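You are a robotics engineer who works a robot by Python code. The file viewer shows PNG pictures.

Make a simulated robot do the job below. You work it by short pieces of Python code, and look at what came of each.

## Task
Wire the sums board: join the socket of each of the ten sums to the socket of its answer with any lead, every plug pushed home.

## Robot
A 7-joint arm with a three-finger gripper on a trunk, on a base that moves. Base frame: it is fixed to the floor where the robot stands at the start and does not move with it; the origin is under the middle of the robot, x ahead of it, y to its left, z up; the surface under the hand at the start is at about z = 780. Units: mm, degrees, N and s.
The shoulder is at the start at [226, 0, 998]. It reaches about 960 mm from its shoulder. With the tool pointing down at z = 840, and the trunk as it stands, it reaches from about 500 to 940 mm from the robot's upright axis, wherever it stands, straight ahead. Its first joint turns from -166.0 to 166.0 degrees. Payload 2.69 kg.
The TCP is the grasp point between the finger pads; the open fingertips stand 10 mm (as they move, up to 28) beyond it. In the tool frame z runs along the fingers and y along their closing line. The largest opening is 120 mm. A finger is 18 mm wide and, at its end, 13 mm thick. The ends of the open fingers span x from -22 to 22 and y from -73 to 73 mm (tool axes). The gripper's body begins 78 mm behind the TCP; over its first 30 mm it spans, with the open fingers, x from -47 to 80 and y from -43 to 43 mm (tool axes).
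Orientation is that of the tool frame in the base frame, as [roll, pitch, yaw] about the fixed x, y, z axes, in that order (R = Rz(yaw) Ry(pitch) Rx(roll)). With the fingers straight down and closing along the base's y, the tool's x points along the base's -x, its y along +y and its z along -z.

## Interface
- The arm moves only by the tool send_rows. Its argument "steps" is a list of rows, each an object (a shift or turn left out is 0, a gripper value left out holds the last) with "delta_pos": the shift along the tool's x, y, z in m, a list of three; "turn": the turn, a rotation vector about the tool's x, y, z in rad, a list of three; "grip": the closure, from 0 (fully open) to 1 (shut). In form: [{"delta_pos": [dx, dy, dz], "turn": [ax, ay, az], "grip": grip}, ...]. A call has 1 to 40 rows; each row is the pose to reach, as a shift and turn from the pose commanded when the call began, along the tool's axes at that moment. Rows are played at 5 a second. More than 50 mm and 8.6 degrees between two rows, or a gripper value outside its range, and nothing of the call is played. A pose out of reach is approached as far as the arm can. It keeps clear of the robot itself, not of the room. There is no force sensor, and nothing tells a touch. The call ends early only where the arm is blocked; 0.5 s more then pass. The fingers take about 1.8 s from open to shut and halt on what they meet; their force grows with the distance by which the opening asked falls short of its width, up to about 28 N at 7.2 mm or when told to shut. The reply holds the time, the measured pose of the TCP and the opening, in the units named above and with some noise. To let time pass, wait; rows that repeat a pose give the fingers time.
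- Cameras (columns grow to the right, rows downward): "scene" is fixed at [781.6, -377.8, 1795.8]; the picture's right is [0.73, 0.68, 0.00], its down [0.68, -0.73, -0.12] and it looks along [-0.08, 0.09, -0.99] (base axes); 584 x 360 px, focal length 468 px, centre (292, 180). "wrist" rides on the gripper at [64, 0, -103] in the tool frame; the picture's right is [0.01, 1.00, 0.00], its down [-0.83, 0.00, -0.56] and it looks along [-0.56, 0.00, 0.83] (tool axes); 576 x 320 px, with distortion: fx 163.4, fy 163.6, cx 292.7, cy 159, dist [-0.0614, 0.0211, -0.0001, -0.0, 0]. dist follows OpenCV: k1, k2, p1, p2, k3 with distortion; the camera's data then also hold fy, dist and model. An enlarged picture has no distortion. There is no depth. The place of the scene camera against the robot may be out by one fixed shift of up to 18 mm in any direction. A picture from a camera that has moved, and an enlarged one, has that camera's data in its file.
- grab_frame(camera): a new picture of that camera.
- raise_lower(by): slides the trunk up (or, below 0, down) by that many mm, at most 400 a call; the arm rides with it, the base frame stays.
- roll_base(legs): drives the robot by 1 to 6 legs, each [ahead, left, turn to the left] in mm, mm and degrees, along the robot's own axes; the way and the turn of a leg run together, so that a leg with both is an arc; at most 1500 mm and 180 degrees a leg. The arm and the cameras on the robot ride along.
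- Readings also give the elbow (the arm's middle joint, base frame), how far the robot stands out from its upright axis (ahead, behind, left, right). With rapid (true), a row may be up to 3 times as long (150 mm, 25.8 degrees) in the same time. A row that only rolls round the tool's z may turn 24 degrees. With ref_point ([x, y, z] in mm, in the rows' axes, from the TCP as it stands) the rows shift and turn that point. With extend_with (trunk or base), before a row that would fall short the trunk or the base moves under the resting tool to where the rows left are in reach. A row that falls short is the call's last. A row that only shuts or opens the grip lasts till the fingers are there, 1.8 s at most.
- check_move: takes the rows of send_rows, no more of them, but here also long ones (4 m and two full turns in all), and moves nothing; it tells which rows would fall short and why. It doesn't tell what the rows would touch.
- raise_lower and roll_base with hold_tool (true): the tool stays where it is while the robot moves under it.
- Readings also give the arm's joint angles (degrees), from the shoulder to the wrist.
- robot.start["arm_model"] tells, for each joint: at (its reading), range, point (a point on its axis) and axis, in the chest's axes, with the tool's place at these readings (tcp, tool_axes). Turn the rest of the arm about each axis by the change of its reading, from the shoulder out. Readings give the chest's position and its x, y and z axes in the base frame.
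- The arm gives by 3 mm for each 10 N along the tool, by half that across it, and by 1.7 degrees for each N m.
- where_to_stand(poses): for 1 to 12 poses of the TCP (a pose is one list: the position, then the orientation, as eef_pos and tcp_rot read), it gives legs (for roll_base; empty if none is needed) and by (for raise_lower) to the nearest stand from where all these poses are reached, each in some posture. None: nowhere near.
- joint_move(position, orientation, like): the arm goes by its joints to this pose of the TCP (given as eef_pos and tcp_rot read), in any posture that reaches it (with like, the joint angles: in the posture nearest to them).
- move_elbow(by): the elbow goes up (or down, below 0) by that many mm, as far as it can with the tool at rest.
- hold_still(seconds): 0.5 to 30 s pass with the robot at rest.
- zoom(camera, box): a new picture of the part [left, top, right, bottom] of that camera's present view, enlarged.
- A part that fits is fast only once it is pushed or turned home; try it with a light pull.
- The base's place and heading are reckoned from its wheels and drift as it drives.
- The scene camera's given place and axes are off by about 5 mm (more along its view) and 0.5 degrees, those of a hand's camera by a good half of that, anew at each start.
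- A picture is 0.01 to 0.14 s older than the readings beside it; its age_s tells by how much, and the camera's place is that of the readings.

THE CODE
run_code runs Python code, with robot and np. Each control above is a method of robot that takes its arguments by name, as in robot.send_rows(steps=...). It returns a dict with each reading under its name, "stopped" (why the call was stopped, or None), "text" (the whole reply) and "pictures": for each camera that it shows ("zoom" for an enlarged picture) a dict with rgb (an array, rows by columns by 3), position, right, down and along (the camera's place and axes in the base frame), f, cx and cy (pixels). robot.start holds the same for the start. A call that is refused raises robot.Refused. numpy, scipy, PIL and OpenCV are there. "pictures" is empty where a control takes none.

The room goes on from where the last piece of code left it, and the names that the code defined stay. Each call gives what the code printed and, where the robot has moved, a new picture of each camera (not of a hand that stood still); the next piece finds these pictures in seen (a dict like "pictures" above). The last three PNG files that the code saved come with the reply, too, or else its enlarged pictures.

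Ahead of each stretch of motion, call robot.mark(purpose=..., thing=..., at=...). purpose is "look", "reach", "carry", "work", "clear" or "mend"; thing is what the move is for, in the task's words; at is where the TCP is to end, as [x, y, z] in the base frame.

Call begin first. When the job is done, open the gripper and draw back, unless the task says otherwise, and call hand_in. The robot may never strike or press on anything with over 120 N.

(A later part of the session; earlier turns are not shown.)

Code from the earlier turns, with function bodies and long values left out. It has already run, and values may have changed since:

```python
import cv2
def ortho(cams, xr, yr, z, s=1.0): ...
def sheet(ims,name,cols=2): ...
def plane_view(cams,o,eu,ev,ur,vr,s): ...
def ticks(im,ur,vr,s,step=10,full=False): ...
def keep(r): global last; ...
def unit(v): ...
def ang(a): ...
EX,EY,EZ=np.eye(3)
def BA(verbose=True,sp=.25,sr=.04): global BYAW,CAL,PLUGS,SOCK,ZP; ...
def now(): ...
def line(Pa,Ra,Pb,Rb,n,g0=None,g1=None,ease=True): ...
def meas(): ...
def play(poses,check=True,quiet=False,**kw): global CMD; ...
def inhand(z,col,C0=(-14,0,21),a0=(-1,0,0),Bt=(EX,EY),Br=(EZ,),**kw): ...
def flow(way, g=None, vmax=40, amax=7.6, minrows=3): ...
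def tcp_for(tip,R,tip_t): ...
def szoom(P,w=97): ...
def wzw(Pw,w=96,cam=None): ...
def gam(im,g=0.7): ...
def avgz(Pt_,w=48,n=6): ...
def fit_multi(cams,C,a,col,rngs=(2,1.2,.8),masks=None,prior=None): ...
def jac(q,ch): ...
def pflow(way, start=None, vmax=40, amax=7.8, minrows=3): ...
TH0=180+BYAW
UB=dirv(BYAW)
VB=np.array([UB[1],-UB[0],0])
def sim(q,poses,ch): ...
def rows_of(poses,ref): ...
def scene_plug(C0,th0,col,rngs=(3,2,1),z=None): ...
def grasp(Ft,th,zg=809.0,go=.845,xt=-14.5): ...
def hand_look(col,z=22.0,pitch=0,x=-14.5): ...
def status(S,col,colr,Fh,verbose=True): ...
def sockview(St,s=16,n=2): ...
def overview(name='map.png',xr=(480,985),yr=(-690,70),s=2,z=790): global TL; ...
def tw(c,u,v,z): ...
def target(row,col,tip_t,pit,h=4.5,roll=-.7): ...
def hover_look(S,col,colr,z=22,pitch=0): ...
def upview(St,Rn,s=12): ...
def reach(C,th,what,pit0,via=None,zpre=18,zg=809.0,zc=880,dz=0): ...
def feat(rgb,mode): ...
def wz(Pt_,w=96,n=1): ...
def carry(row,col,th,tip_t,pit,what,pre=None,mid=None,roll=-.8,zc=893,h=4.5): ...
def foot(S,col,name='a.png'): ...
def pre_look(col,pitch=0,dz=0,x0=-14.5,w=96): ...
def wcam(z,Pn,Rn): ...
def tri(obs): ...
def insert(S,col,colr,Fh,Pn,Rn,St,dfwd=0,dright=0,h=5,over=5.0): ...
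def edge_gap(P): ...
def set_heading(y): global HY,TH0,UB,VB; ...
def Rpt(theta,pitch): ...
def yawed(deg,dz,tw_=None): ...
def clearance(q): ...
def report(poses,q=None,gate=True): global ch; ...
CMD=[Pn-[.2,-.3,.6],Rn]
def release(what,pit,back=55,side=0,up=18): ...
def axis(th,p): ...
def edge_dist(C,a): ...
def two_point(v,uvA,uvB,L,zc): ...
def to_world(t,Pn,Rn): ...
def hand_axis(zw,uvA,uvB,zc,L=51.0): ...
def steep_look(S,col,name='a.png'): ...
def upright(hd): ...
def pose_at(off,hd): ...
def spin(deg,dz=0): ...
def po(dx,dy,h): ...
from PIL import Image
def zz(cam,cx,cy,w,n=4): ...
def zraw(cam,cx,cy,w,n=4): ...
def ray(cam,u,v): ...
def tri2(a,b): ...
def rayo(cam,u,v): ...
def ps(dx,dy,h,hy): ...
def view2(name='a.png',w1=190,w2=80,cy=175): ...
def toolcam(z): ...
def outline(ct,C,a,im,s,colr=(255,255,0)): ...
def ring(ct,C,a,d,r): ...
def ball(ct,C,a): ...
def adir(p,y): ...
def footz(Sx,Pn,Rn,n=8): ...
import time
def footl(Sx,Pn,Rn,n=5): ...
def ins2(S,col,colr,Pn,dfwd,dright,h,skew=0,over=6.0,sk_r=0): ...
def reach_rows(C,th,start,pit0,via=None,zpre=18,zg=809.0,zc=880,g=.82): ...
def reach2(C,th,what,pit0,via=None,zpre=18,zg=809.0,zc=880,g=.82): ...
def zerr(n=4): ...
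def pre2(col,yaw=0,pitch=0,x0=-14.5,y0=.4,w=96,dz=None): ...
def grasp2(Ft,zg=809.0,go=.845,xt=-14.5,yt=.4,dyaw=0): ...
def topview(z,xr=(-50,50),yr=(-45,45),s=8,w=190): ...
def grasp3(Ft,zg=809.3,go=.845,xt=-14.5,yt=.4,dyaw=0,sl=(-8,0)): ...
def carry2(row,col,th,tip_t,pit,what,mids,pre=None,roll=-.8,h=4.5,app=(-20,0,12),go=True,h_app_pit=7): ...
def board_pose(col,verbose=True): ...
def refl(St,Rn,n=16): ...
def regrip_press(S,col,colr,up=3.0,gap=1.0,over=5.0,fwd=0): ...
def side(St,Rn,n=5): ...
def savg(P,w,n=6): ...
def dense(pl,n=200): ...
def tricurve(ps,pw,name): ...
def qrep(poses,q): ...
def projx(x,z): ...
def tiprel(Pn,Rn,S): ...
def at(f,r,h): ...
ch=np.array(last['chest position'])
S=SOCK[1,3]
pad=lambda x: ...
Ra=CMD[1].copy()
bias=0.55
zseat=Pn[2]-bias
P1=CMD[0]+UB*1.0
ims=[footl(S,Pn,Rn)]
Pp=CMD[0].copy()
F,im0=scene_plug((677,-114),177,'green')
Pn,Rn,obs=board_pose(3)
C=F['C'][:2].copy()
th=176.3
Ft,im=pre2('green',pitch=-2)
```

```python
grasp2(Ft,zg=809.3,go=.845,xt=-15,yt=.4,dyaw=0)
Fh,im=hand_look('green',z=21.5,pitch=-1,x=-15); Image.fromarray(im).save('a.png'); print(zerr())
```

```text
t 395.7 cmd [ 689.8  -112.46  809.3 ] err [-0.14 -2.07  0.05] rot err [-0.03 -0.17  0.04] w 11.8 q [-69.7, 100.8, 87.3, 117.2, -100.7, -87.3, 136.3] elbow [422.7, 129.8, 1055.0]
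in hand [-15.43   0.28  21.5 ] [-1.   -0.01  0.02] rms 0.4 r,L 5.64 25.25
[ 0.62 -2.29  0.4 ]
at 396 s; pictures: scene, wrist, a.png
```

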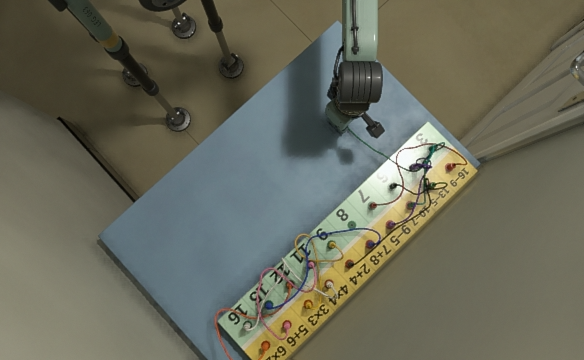

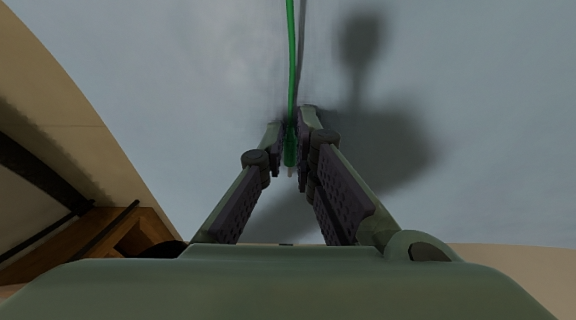

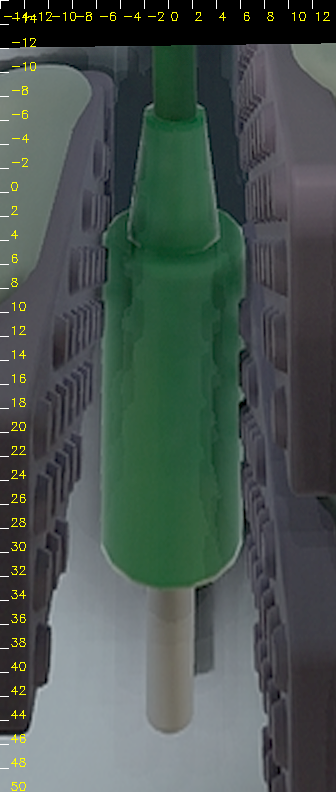

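```python
tip_t=np.array([-43.1,-.1,22.4]); pit=2.0; S=SOCK[1,4]; th=ang(-CMD[1][:,0])%360
mids=[(738,-172,866,.5,60),(790,-245,879,.2,22)]
out=carry2(1,4,th,tip_t,pit,'green plug to the socket of 8',mids=mids,pre=(8,-6,26),app=(-22,0,8),roll=-.9,h=4.0,h_app_pit=4,go=False)
A=np.array([876,-101,822.]); print('now',np.linalg.norm(CMD[0]+CMD[1]@[7,0,21]-A))
print(np.round([np.linalg.norm(p+R@[7,0,21]-A) for p,R,g in out]))
print(np.round([[(p+R@tip_t-S)@UB,(p+R@tip_t-S)@VB,(p+R@tip_t-S)[2]] for p,R,g in out]).T)
o2=sim(last['joint angles'],out,ch); report(line(out[-1][0],out[-1][1],out[-1][0]-[0,0,20],out[-1][1],4,1,1),q=o2[-1,:7],gate=False);
```

```text
rows 14 end q [-56.  83. 106. 132.  16. -74.  82.] elbow [494.  86. 933.] elbow z 933.0 1072.0 margins [93. 21. 41.  7. 61. 26. 36.] min|q6| 70.0 clear 95
now 182.73971236443057
[175. 160. 153. 148. 145. 144. 147. 152. 159. 167. 175. 182. 180. 178.]
[[-215. -197. -183. -169. -154. -138. -121. -104.  -86.  -69.  -52.  -33.  -11.   -0.]
 [-145. -131. -118. -106.  -94.  -80.  -65.  -51.  -37.  -24.  -12.   -2.    0.   -0.]
 [ -15.    2.    4.    4.    4.    5.    6.    8.    9.   10.   11.   11.    8.    4.]]
rows 4 end q [-56.  82. 109. 130.  19. -74.  81.] elbow [494.  84. 921.] elbow z 921.0 931.0 margins [108.  41.  38.  16. 145.  41.  90.] min|q6| 74.0 clear 75
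at 396 s; pictures: none, as the robot has not moved
```

```python
carry2(1,4,th,tip_t,pit,'green plug to the socket of 8',mids=mids,pre=(8,-6,26),app=(-22,0,8),roll=-.9,h=4.0,h_app_pit=4)
Pn,Rn,St,Fh=hover_look(S,4,'green',22,-1.5); print('tip rel',tiprel(Pn,Rn,S))
overview(xr=(740,985),yr=(-370,20),s=3.3,z=822)
```

```text
rows 14 end q [-56.  83. 106. 132.  16. -74.  82.] elbow [494.  86. 933.] elbow z 933.0 1072.0 margins [93. 21. 41.  7. 61. 26. 36.] min|q6| 70.0 clear 95
t 399.0 cmd [ 837.26 -268.97  868.42] err [ 0.23  0.02 -0.75] rot err [-0.08 -0.21 -0.04] w 11.8 q [-55.8, 83.1, 106.9, 131.3, 16.8, -74.0, 81.3] elbow [491.8, 84.9, 937.2]
discs [(0, 0), (0, 2), (0, 3), (0, 9), (1, 1), (1, 2), (1, 3), (1, 6), (1, 7), (1, 8)] res [0.09 0.12 0.1  0.06 0.02 0.05 0.09 0.07 0.1  0.02] tcp-cmd [0.3  0.67 0.48] sd [0.09 0.1  0.12] rot-cmd [-0.09 -0.17 -0.04]
socket in tool [-47.66   0.43  22.15]
in hand [-15.92   0.18  22.  ] [-1.   -0.01  0.03] rms 0.41 r,L 5.65 25.6
tip rel [ 0.4  -0.61  4.54]
at 399 s; pictures: scene, wrist, a.png, map.png
```

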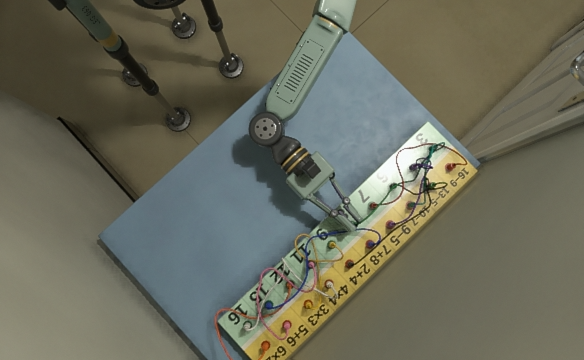

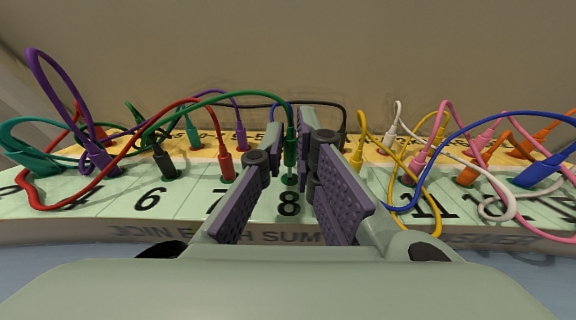

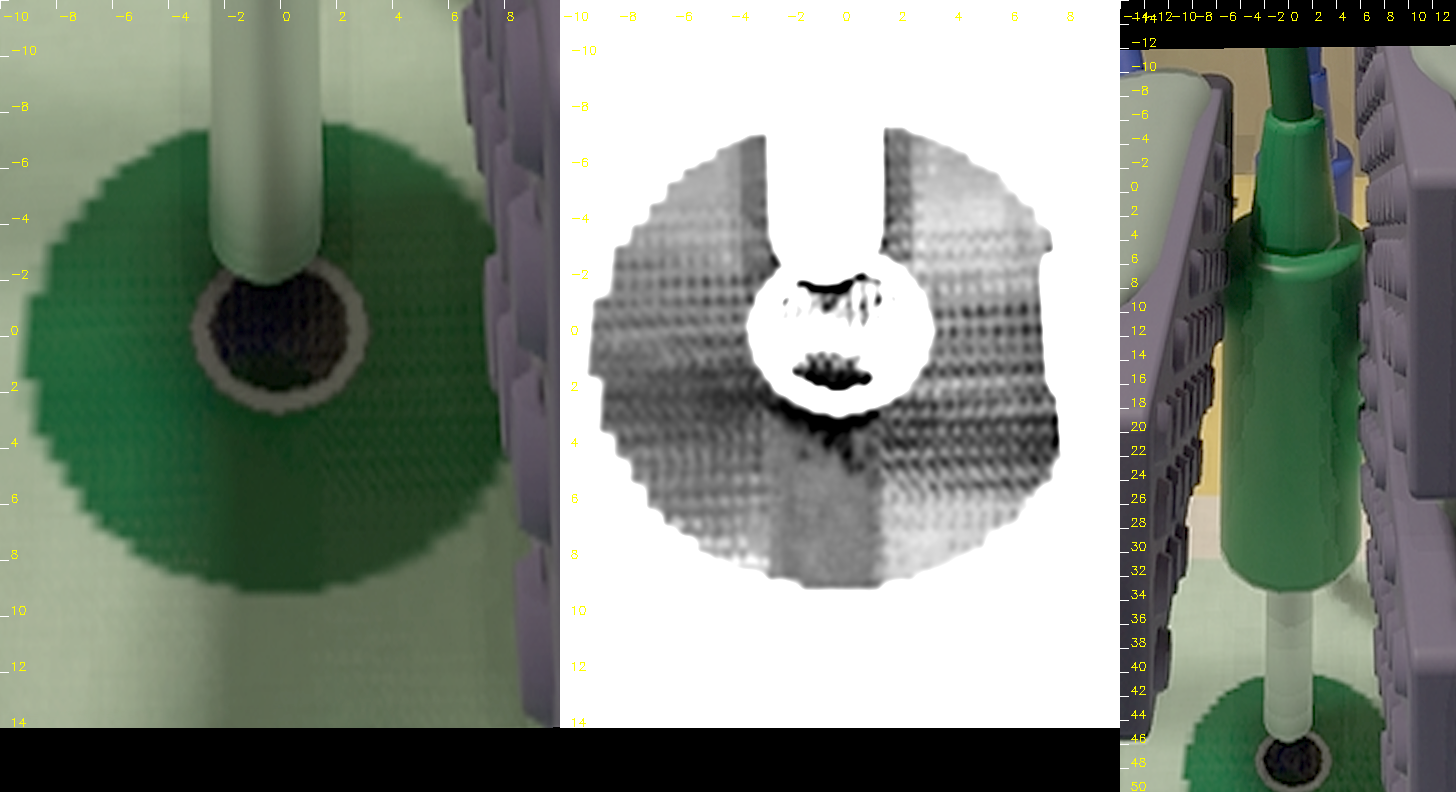

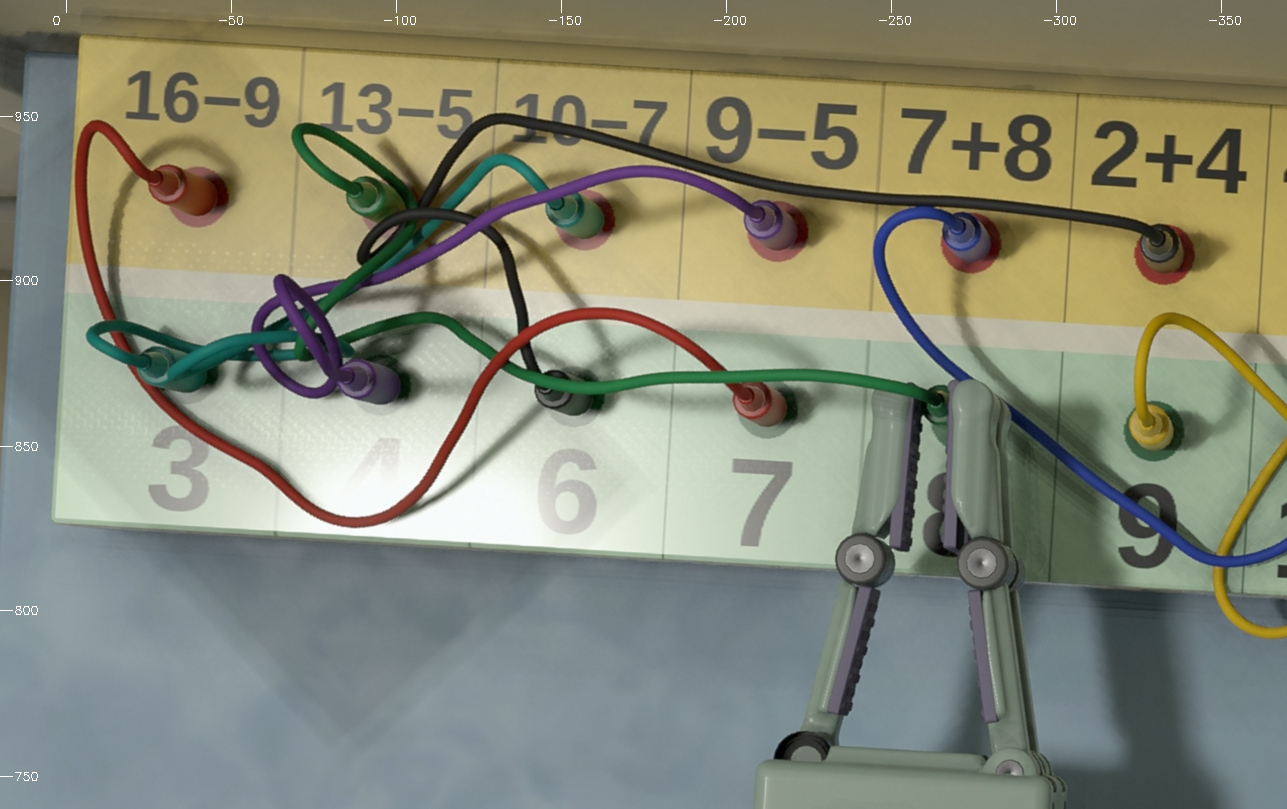

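```python
refl(St,Rn); c=avgz(St,40,1); d_=Rn@unit(St-c['position']); print('el',np.degrees(np.arcsin(-d_[2])))
```

```text
el 42.60583941016394
at 399 s; pictures: a.png
```

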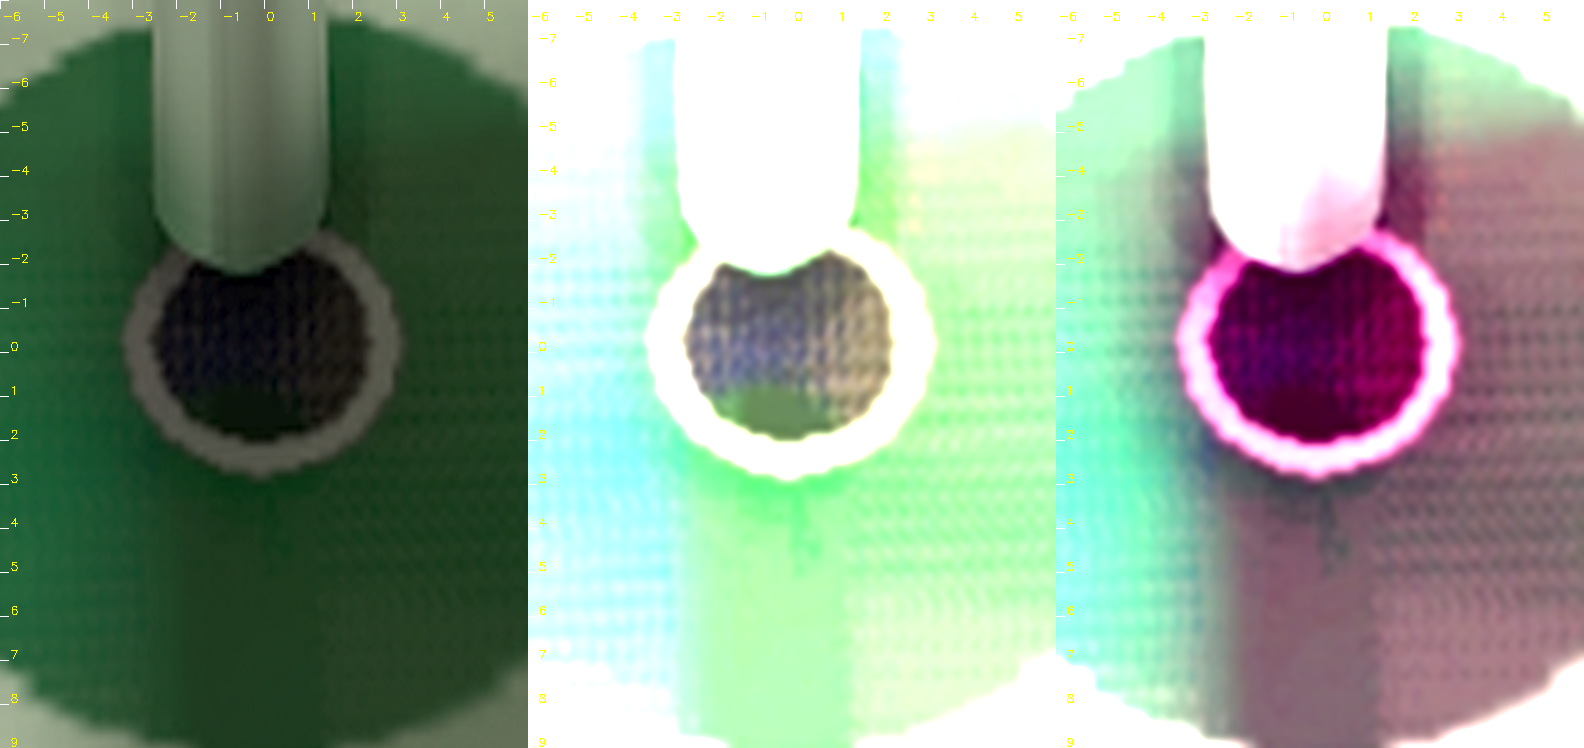

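```python
ins2(S,4,'green',Pn,-0.35,0.5,3.2,skew=0)
```

```text
entry lag 1.45 socket in tool [-39.87  -0.11  22.26]
press lag 5.4 socket in tool [-29.06   0.01  21.6 ]
pull lag -1.12 socket in tool [-29.03   0.07  21.84] t 402.7 elbow [495.2, 82.6, 925.7]
at 403 s; pictures: scene, wrist, a.png
```

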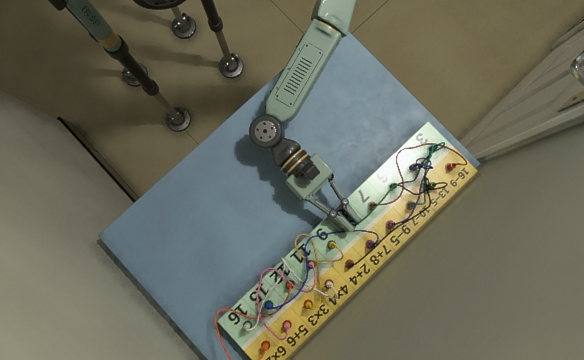

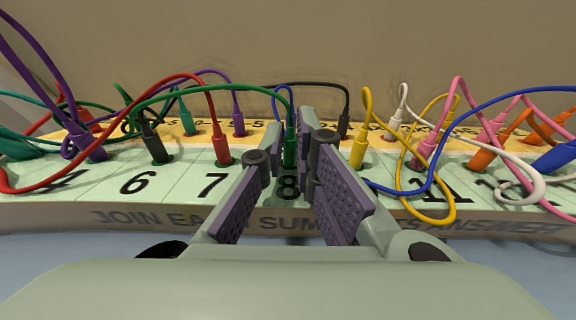

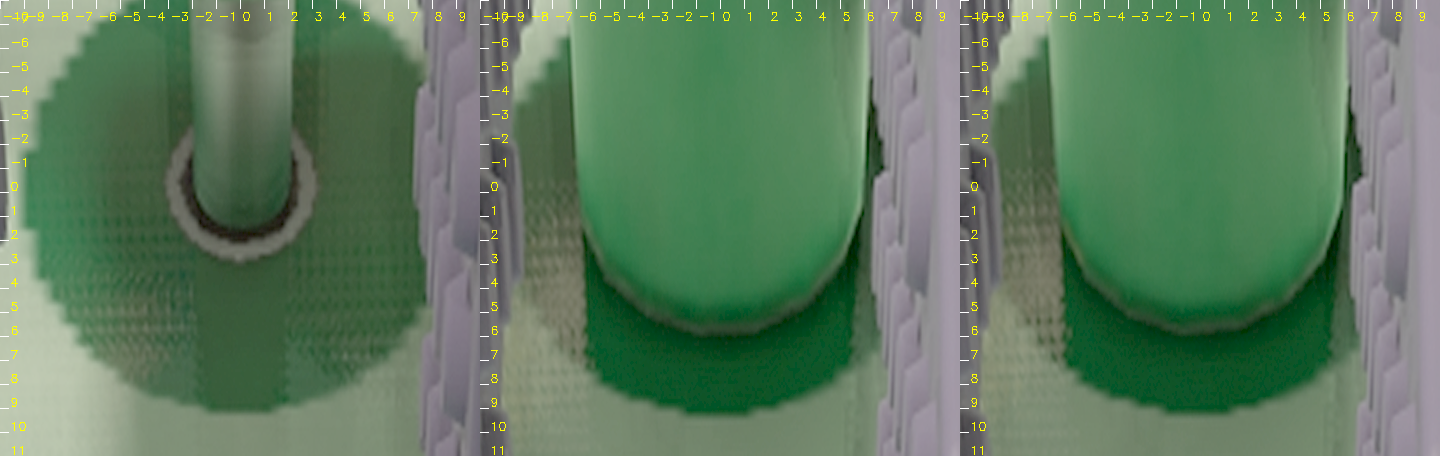

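```python
Pn,Rn,obs=board_pose(4)
def feet(Pn,Rn,row):
    ims=[]
    for k in range(10):
        try: im=footl(SOCK[row,k],Pn,Rn,4)
        except Exception as e: im=np.zeros((456,480,3),np.uint8)
        im=cv2.resize(im,(360,342),interpolation=cv2.INTER_AREA); cv2.putText(im,f'{row},{k}',(280,330),0,.8,(255,255,255),2); ims.append(im)
    return ims
sheet(feet(Pn,Rn,1),'a.png',5); sheet(feet(Pn,Rn,0),'b.png',5)
```

```text
discs [(0, 3), (0, 6), (0, 9), (1, 1), (1, 2), (1, 3), (1, 4), (1, 6), (1, 7)] res [0.02 0.04 0.03 0.02 0.04 0.07 0.07 0.06 0.06] tcp-cmd [ 0.52  0.5  -0.66] sd [0.09 0.09 0.12] rot-cmd [-0.09  0.13 -0.07]
at 403 s; pictures: a.png, b.png
```

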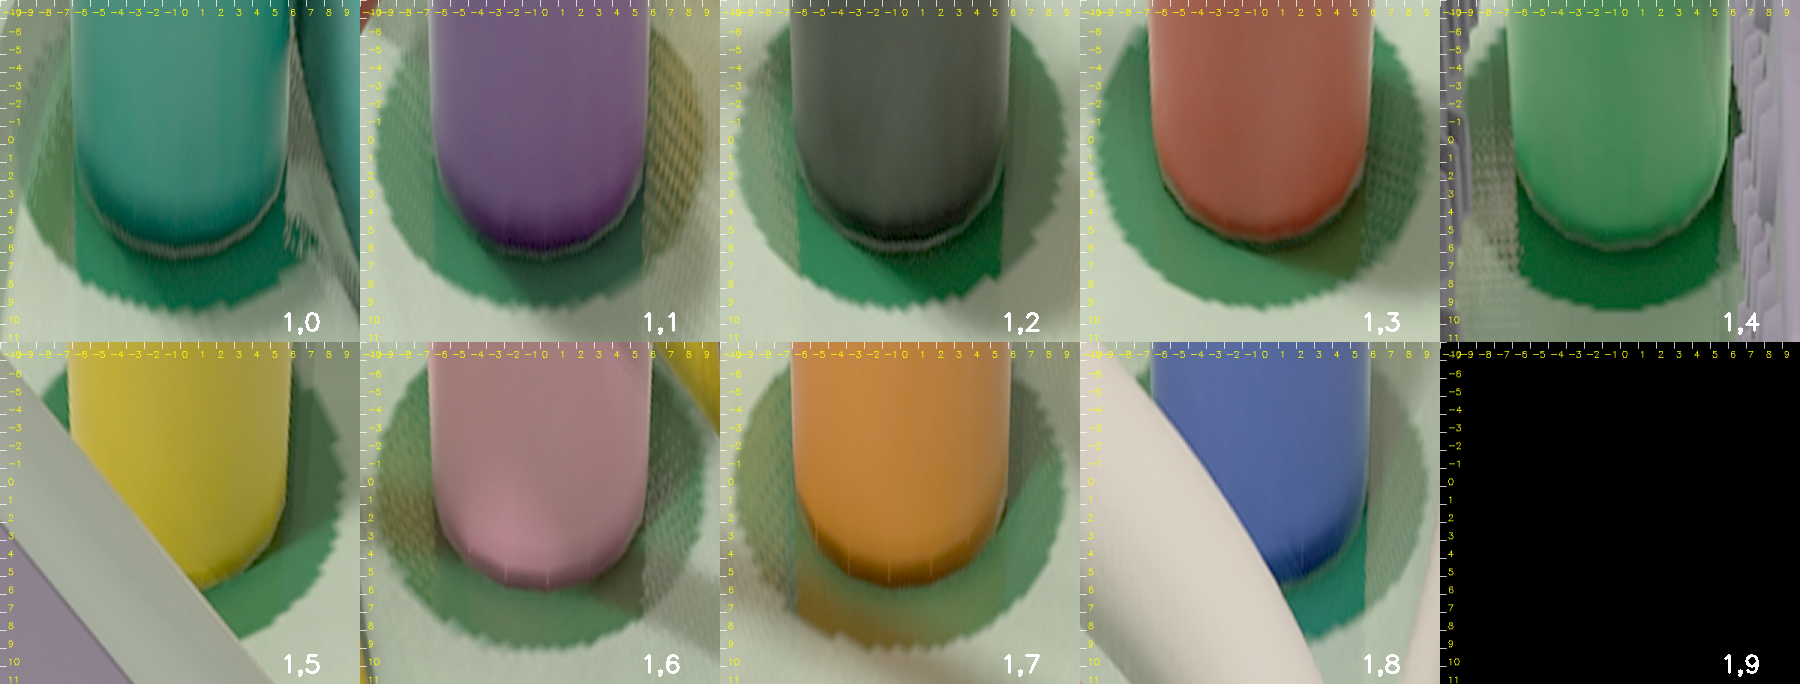

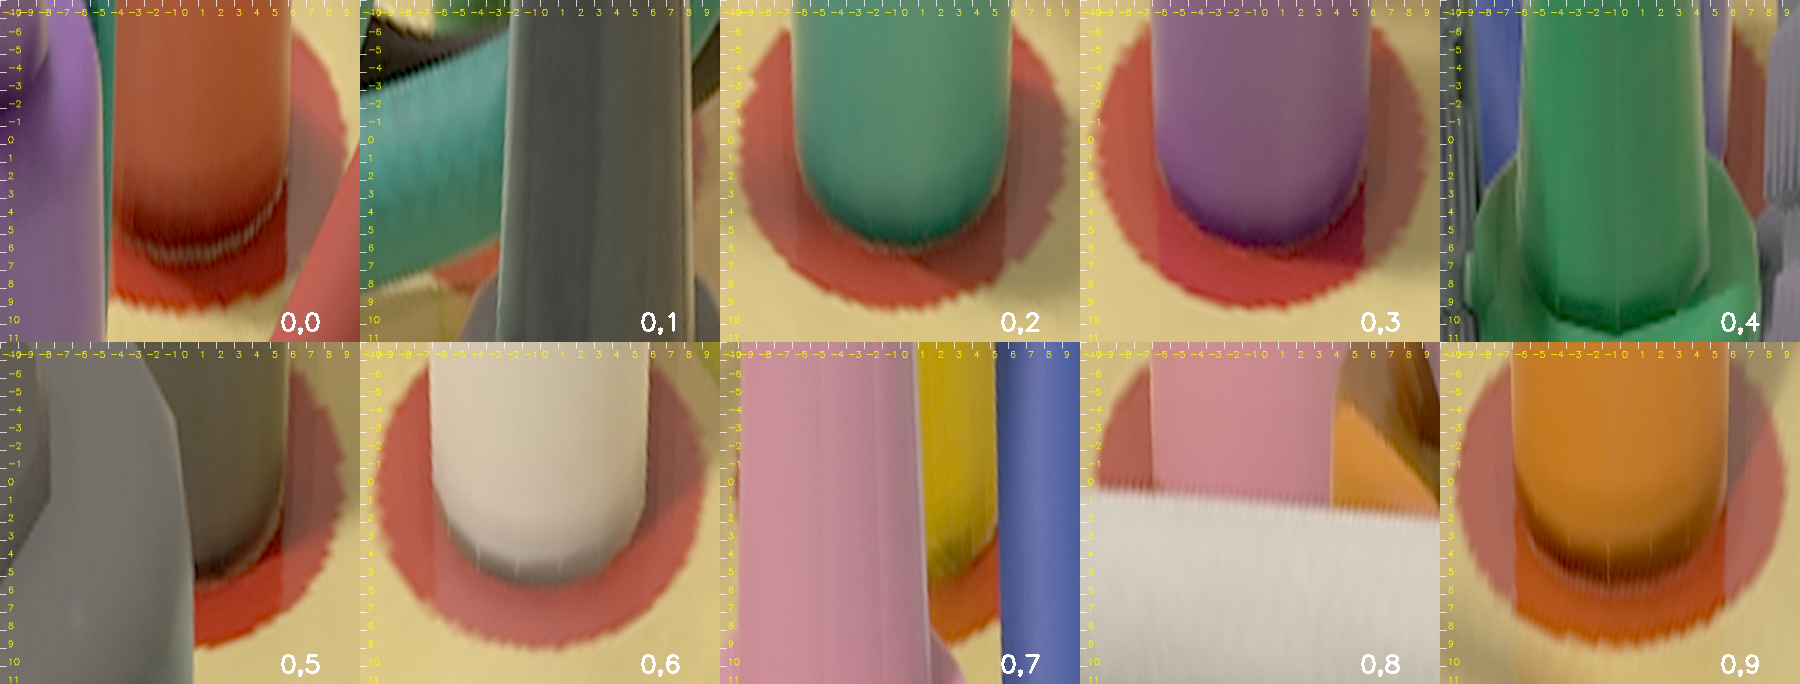

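```python
Pa,Ra=CMD[0].copy(),CMD[1].copy(); P2=Pa-UB*105+[0,0,95]
rows=[(Pa-[0,0,.8],Ra,.82)]+pflow([(Pa-UB*26+[0,0,8],TH0,pit,.82),(Pa-UB*58+[0,0,38],TH0,pit+10,.76),(P2,TH0,38,.2)],(Pa-[0,0,.8],Ra,TH0,pit,.82))
rows[-1]=(rows[-1][0],rows[-1][1],0.0)
report(rows)
robot.mark(purpose='clear',thing='green plug in 8 and the wired board',at=P2.tolist())
play(rows); time.sleep(1.0)
overview(xr=(700,985),yr=(-680,30),s=2.6,z=830)
print(last['width'])
```

```text
rows 8 end q [-60.  98.  72. 141. -58. -85. 100.] elbow [ 473.  100. 1051.] elbow z 925.0 1051.0 margins [103.  26.  37.   1. 106.  30.  72.] min|q6| 74.0 clear 77
t 405.6 cmd [ 732.07 -263.23  946.02] err [-1.09 -1.52  1.3 ] rot err [ 0.06 -0.01  0.04] w 120.0 q [-59.5, 97.7, 71.8, 141.2, -57.9, -85.7, 100.0] elbow [475.5, 99.8, 1049.0]
120.0
at 406 s; pictures: scene, wrist, map.png
```

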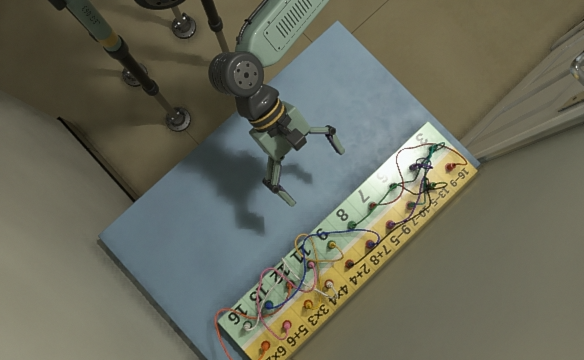

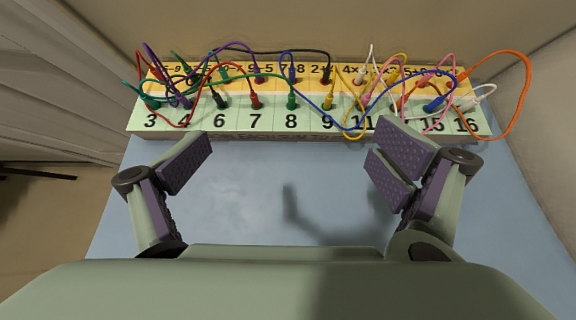

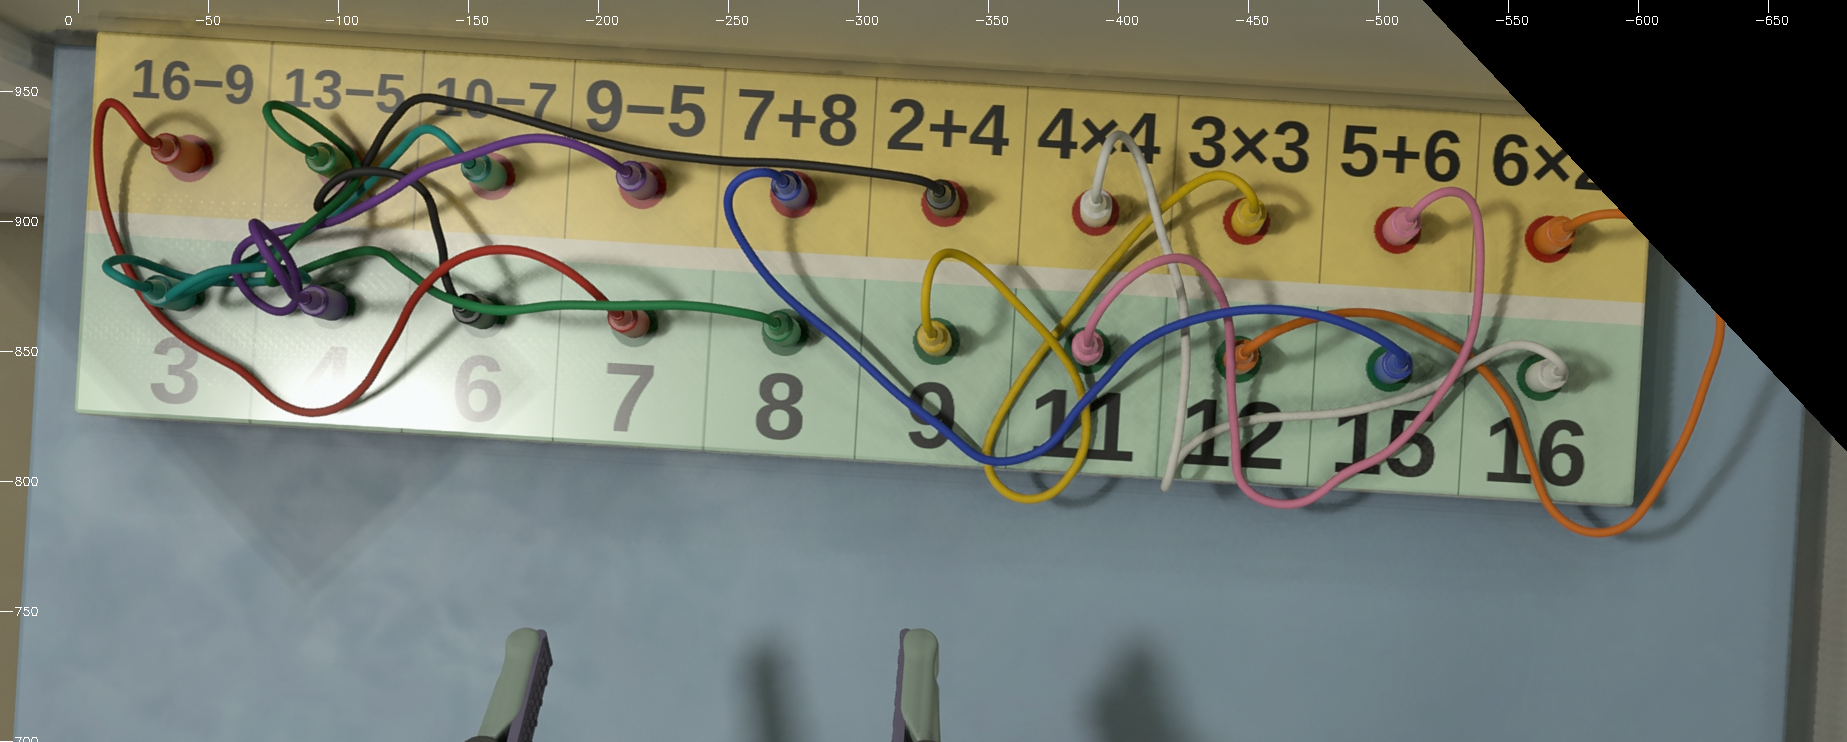

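```python
Pn,Rn,obs=board_pose(4)
sheet(feet(Pn,Rn,1),'a.png',5); sheet(feet(Pn,Rn,0),'b.png',5)
ims=[]
for box in ([120,30,330,147],[320,30,530,147]):
    z=robot.zoom(camera='wrist',box=box)['pictures']['zoom']; ims.append(cv2.resize(np.array(z['rgb']),(1008,560),interpolation=cv2.INTER_CUBIC))
Image.fromarray(gam(np.hstack(ims),.8)).save('c.png')
```

```text
discs [(0, 3), (0, 5), (0, 6), (0, 8), (0, 9), (1, 1), (1, 2), (1, 3), (1, 4), (1, 5), (1, 6), (1, 7), (1, 8), (1, 9)] res [0.11 0.07 0.09 0.05 0.08 0.03 0.06 0.03 0.08 0.09 0.07 0.04 0.04 0.03] tcp-cmd [-0.14 -0.46  0.32] sd [0.19 0.13 0.16] rot-cmd [0.05 0.03 0.03]
at 406 s; pictures: a.png, b.png
```

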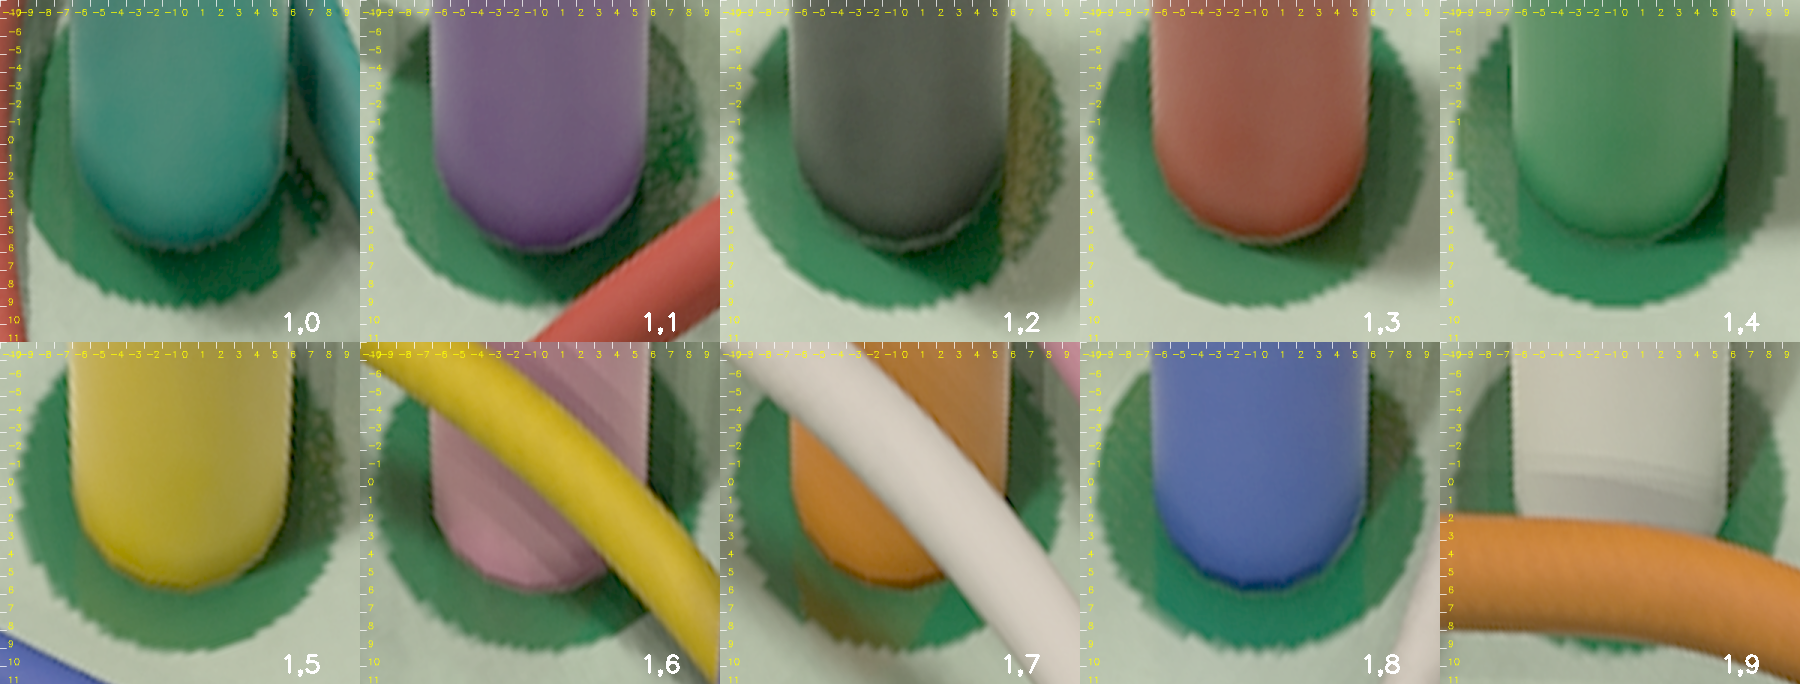

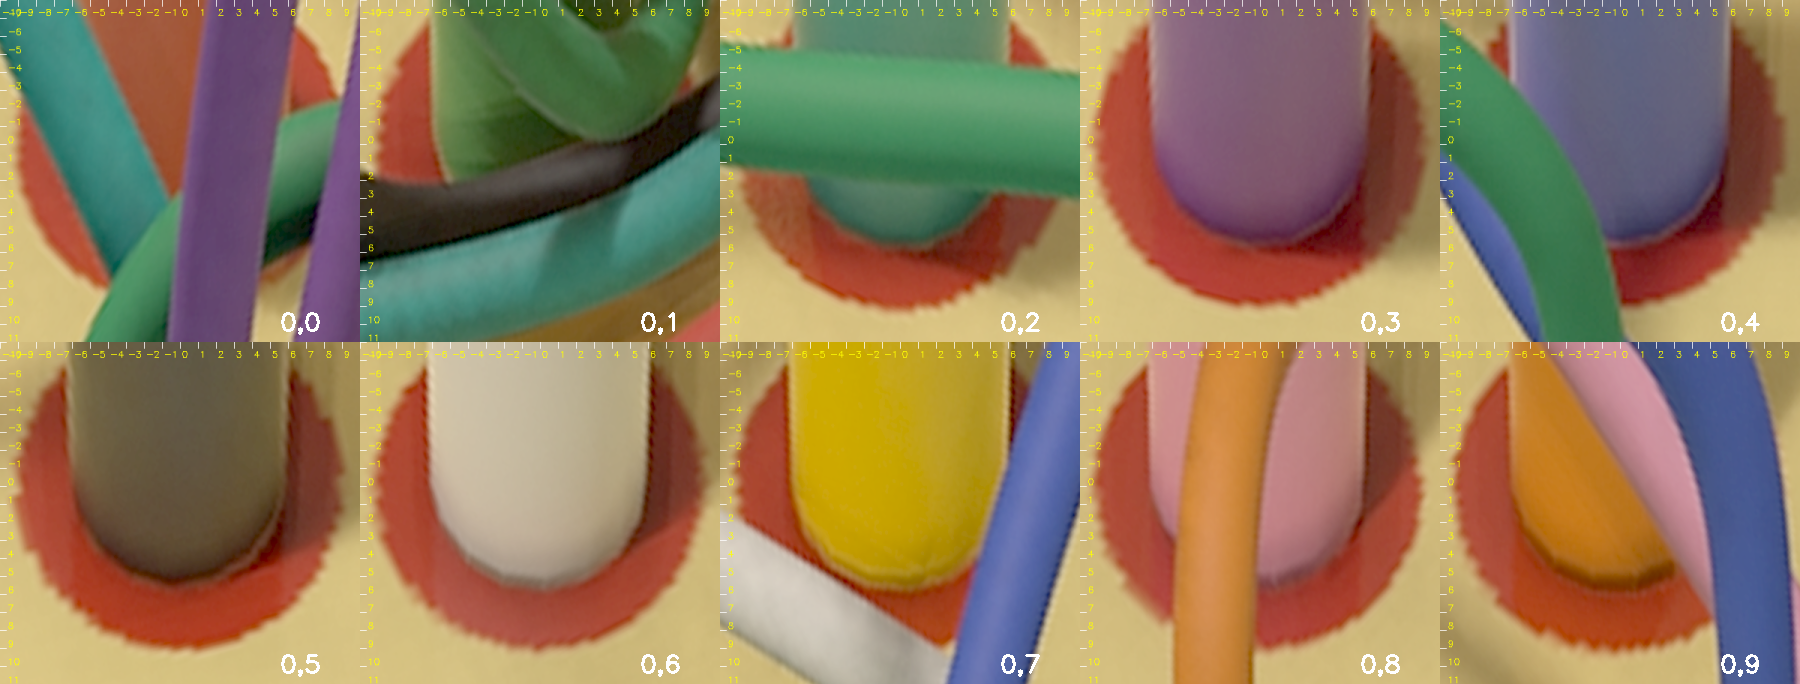

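```python
def tall(Sx,n=5):
    Mt=Rn.T@(Sx+[0,0,17]-Pn); St=Rn.T@(Sx-Pn); c=avgz(Mt,80,n); d=Rn@unit(Mt-c['position']); u=unit([d[0],d[1],0]); v_=np.array([u[1],-u[0],0])
    v=plane_view([c],St,Rn.T@v_,-(Rn.T@EZ),(-11,11),(-42,12),14)
    return ticks(gam(v,.6),(-11,11),(-42,12),14,2)
sheet([tall(SOCK[r_,k]) for r_,k in [(0,0),(0,1),(0,2),(1,8),(1,9),(0,9)]],'a.png',6)
```

```text
at 406 s; pictures: a.png
```

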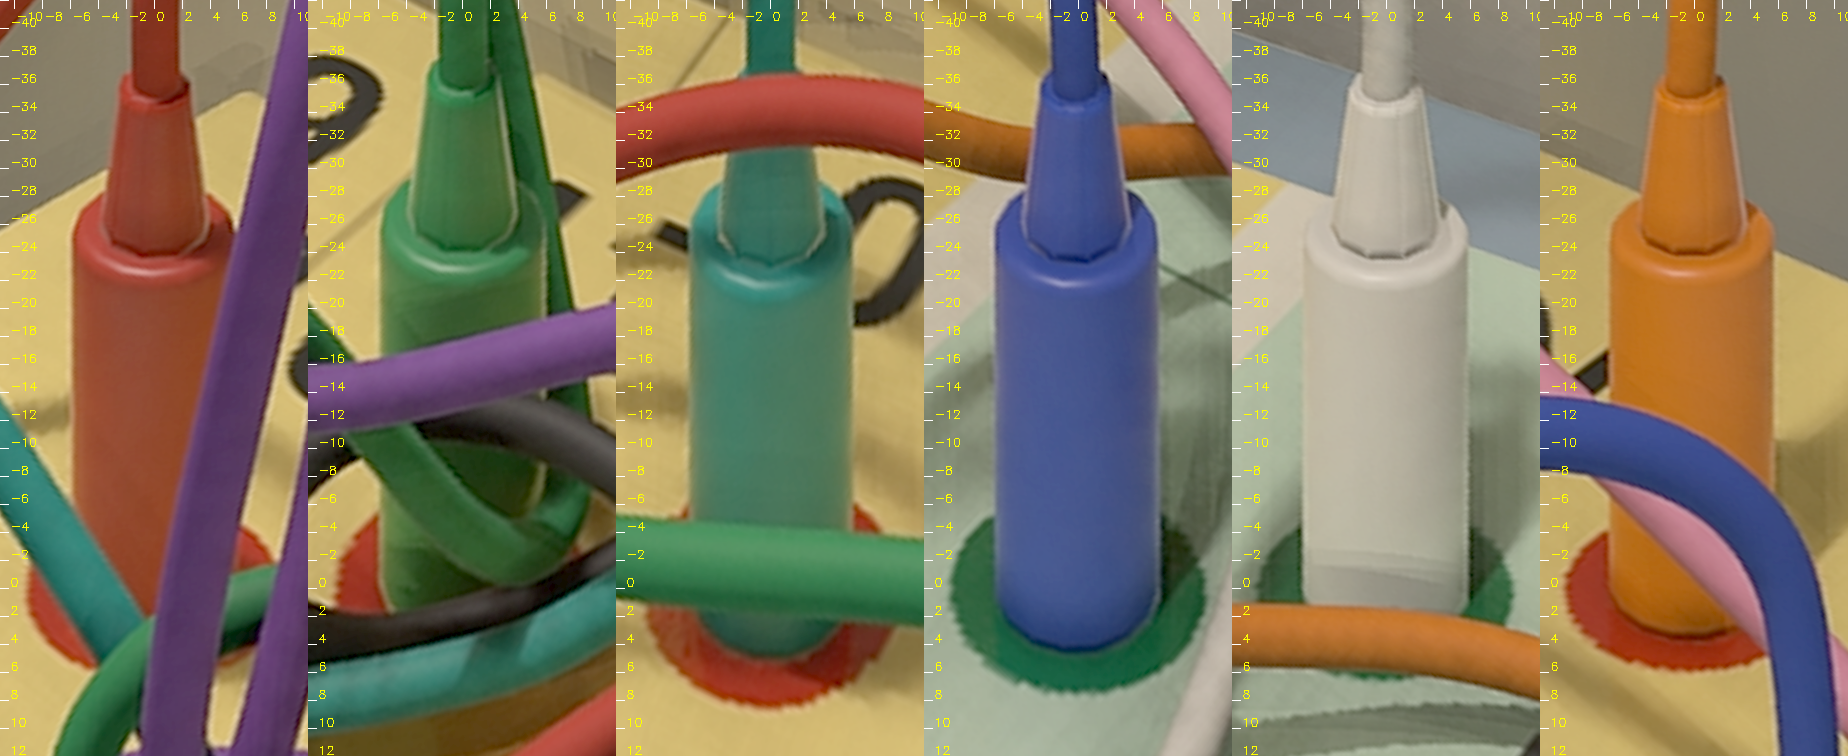

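```python
def topS(Sx,h=25):
    c=savg(Sx+[0,0,h],60,8); xr=(Sx[0]-14,Sx[0]+12); yr=(Sx[1]-20,Sx[1]+12); s=14
    im=gam(ortho([c],xr,yr,Sx[2]+h,s),.7).copy(); cx,cy=12*s,12*s
    for a_ in np.radians(np.arange(0,360,15)): cv2.circle(im,(int(round(cx+5.9*s*np.cos(a_))),int(round(cy+5.9*s*np.sin(a_)))),1,(255,255,0),-1)
    return im
def topW(Sx,h=25):
    Mt=Rn.T@(Sx+[0,0,h]-Pn); c=avgz(Mt,50,10); d=Rn@unit(Mt-c['position']); u=unit([d[0],d[1],0]); v_=np.array([u[1],-u[0],0]); print('el',np.degrees(np.arcsin(-d[2])).round(1),'az',round(ang(u),1))
    im=gam(plane_view([c],Mt,Rn.T@v_,-(Rn.T@EZ),(-9,9),(-14,8),448/18),.6).copy(); s=448/18; te=-d[2]/np.hypot(d[0],d[1])
    for r_,hh in ((5.9,0),(3.9,0),(2.4,10)):
        for a_ in np.radians(np.arange(0,181,15)): cv2.circle(im,(int(round((9+r_*np.cos(a_))*s)),int(round((14-hh+r_*te*np.sin(a_))*s))),1,(255,255,0),-1)
    return im
L=[(0,0),(0,1),(0,2),(0,3)]
Image.fromarray(np.vstack([np.hstack([topS(SOCK[k])[:364,:448] for k in L]),np.hstack([topW(SOCK[k])[:,:448] for k in L])])).save('a.png')
```

```text
el 32.3 az 43.5
el 35.7 az 35.4
el 39.1 az 25.0
el 41.7 az 12.1
at 406 s; pictures: a.png
```

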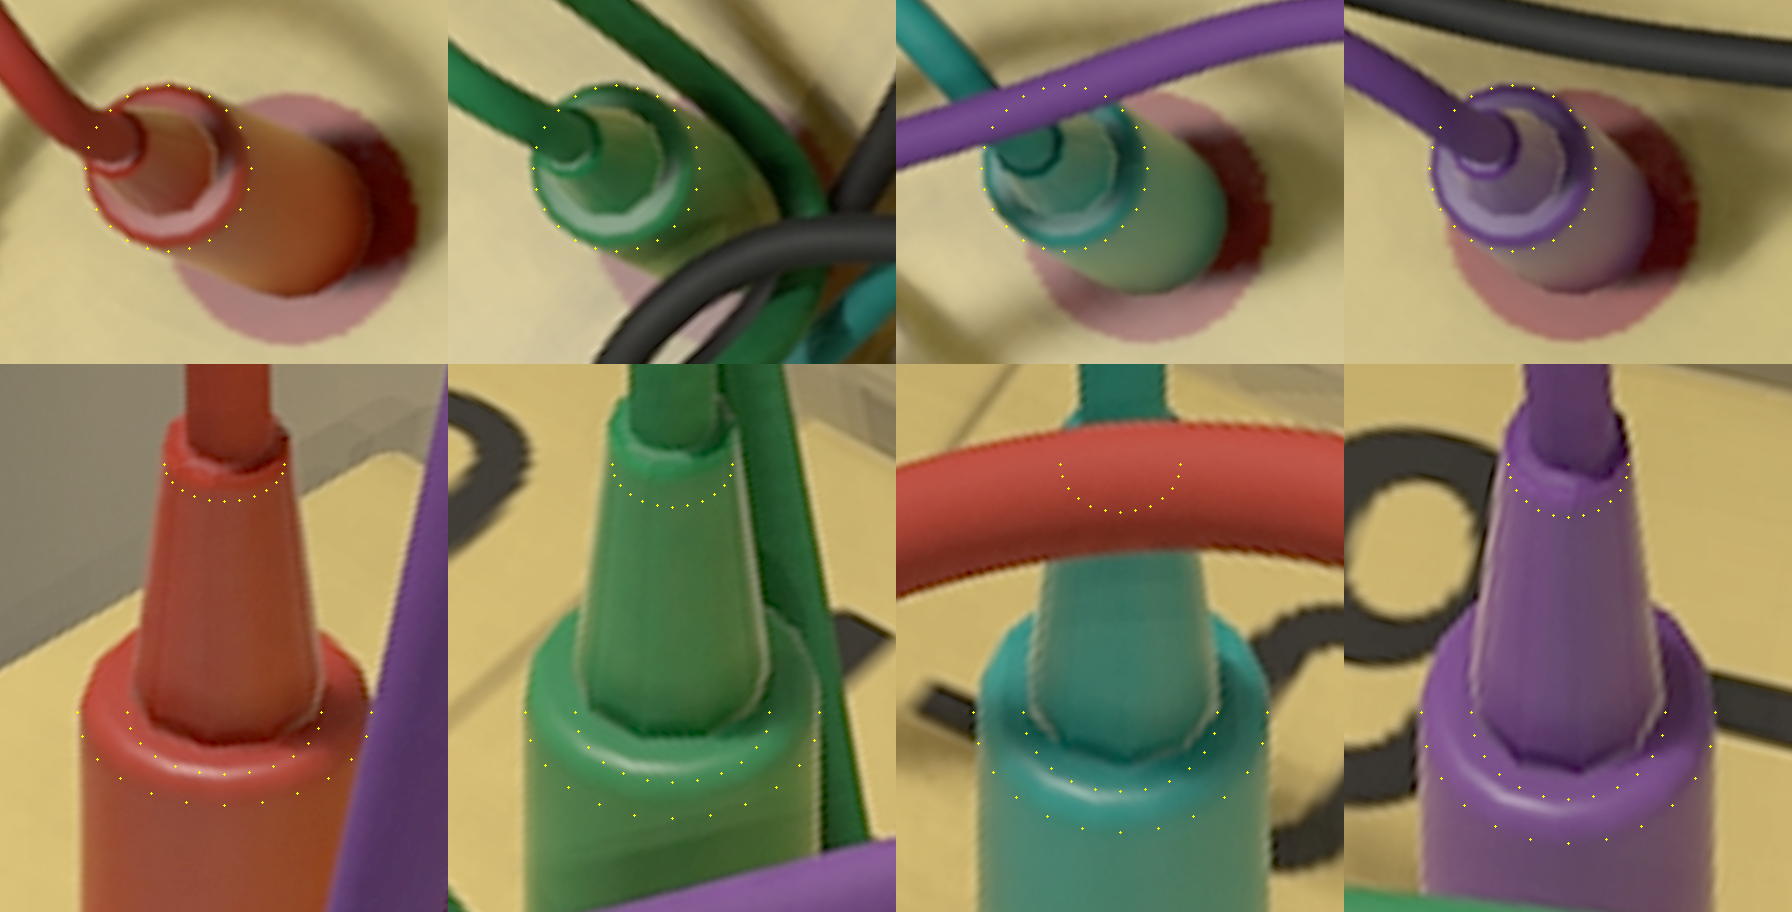

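```python
def topW2(Sx,h=26.1,n=8):
    Mt=Rn.T@(Sx+[0,0,h]-Pn); c=avgz(Mt,50,n); d=Rn@unit(Mt-c['position']); u=unit([d[0],d[1],0]); v_=np.array([u[1],-u[0],0]); s=26
    im=gam(plane_view([c],Mt,Rn.T@v_,-(Rn.T@EZ),(-7,7),(-5,8),s),.6).copy(); te=-d[2]/np.hypot(d[0],d[1])
    for a_ in np.radians(np.arange(0,181,15)): cv2.circle(im,(int(round((7+3.85*np.cos(a_))*s)),int(round((5+3.85*te*np.sin(a_))*s))),1,(255,255,255) if im.mean()<140 else (0,0,0),-1)
    return im
ims=[]
for r_ in (0,1):
    for k in range(10):
        im=topW2(SOCK[r_,k]); cv2.putText(im,f'{r_},{k}',(5,25),0,.8,(255,255,0),2); ims.append(im)
sheet(ims,'a.png',5)
```

```text
at 406 s; pictures: a.png
```

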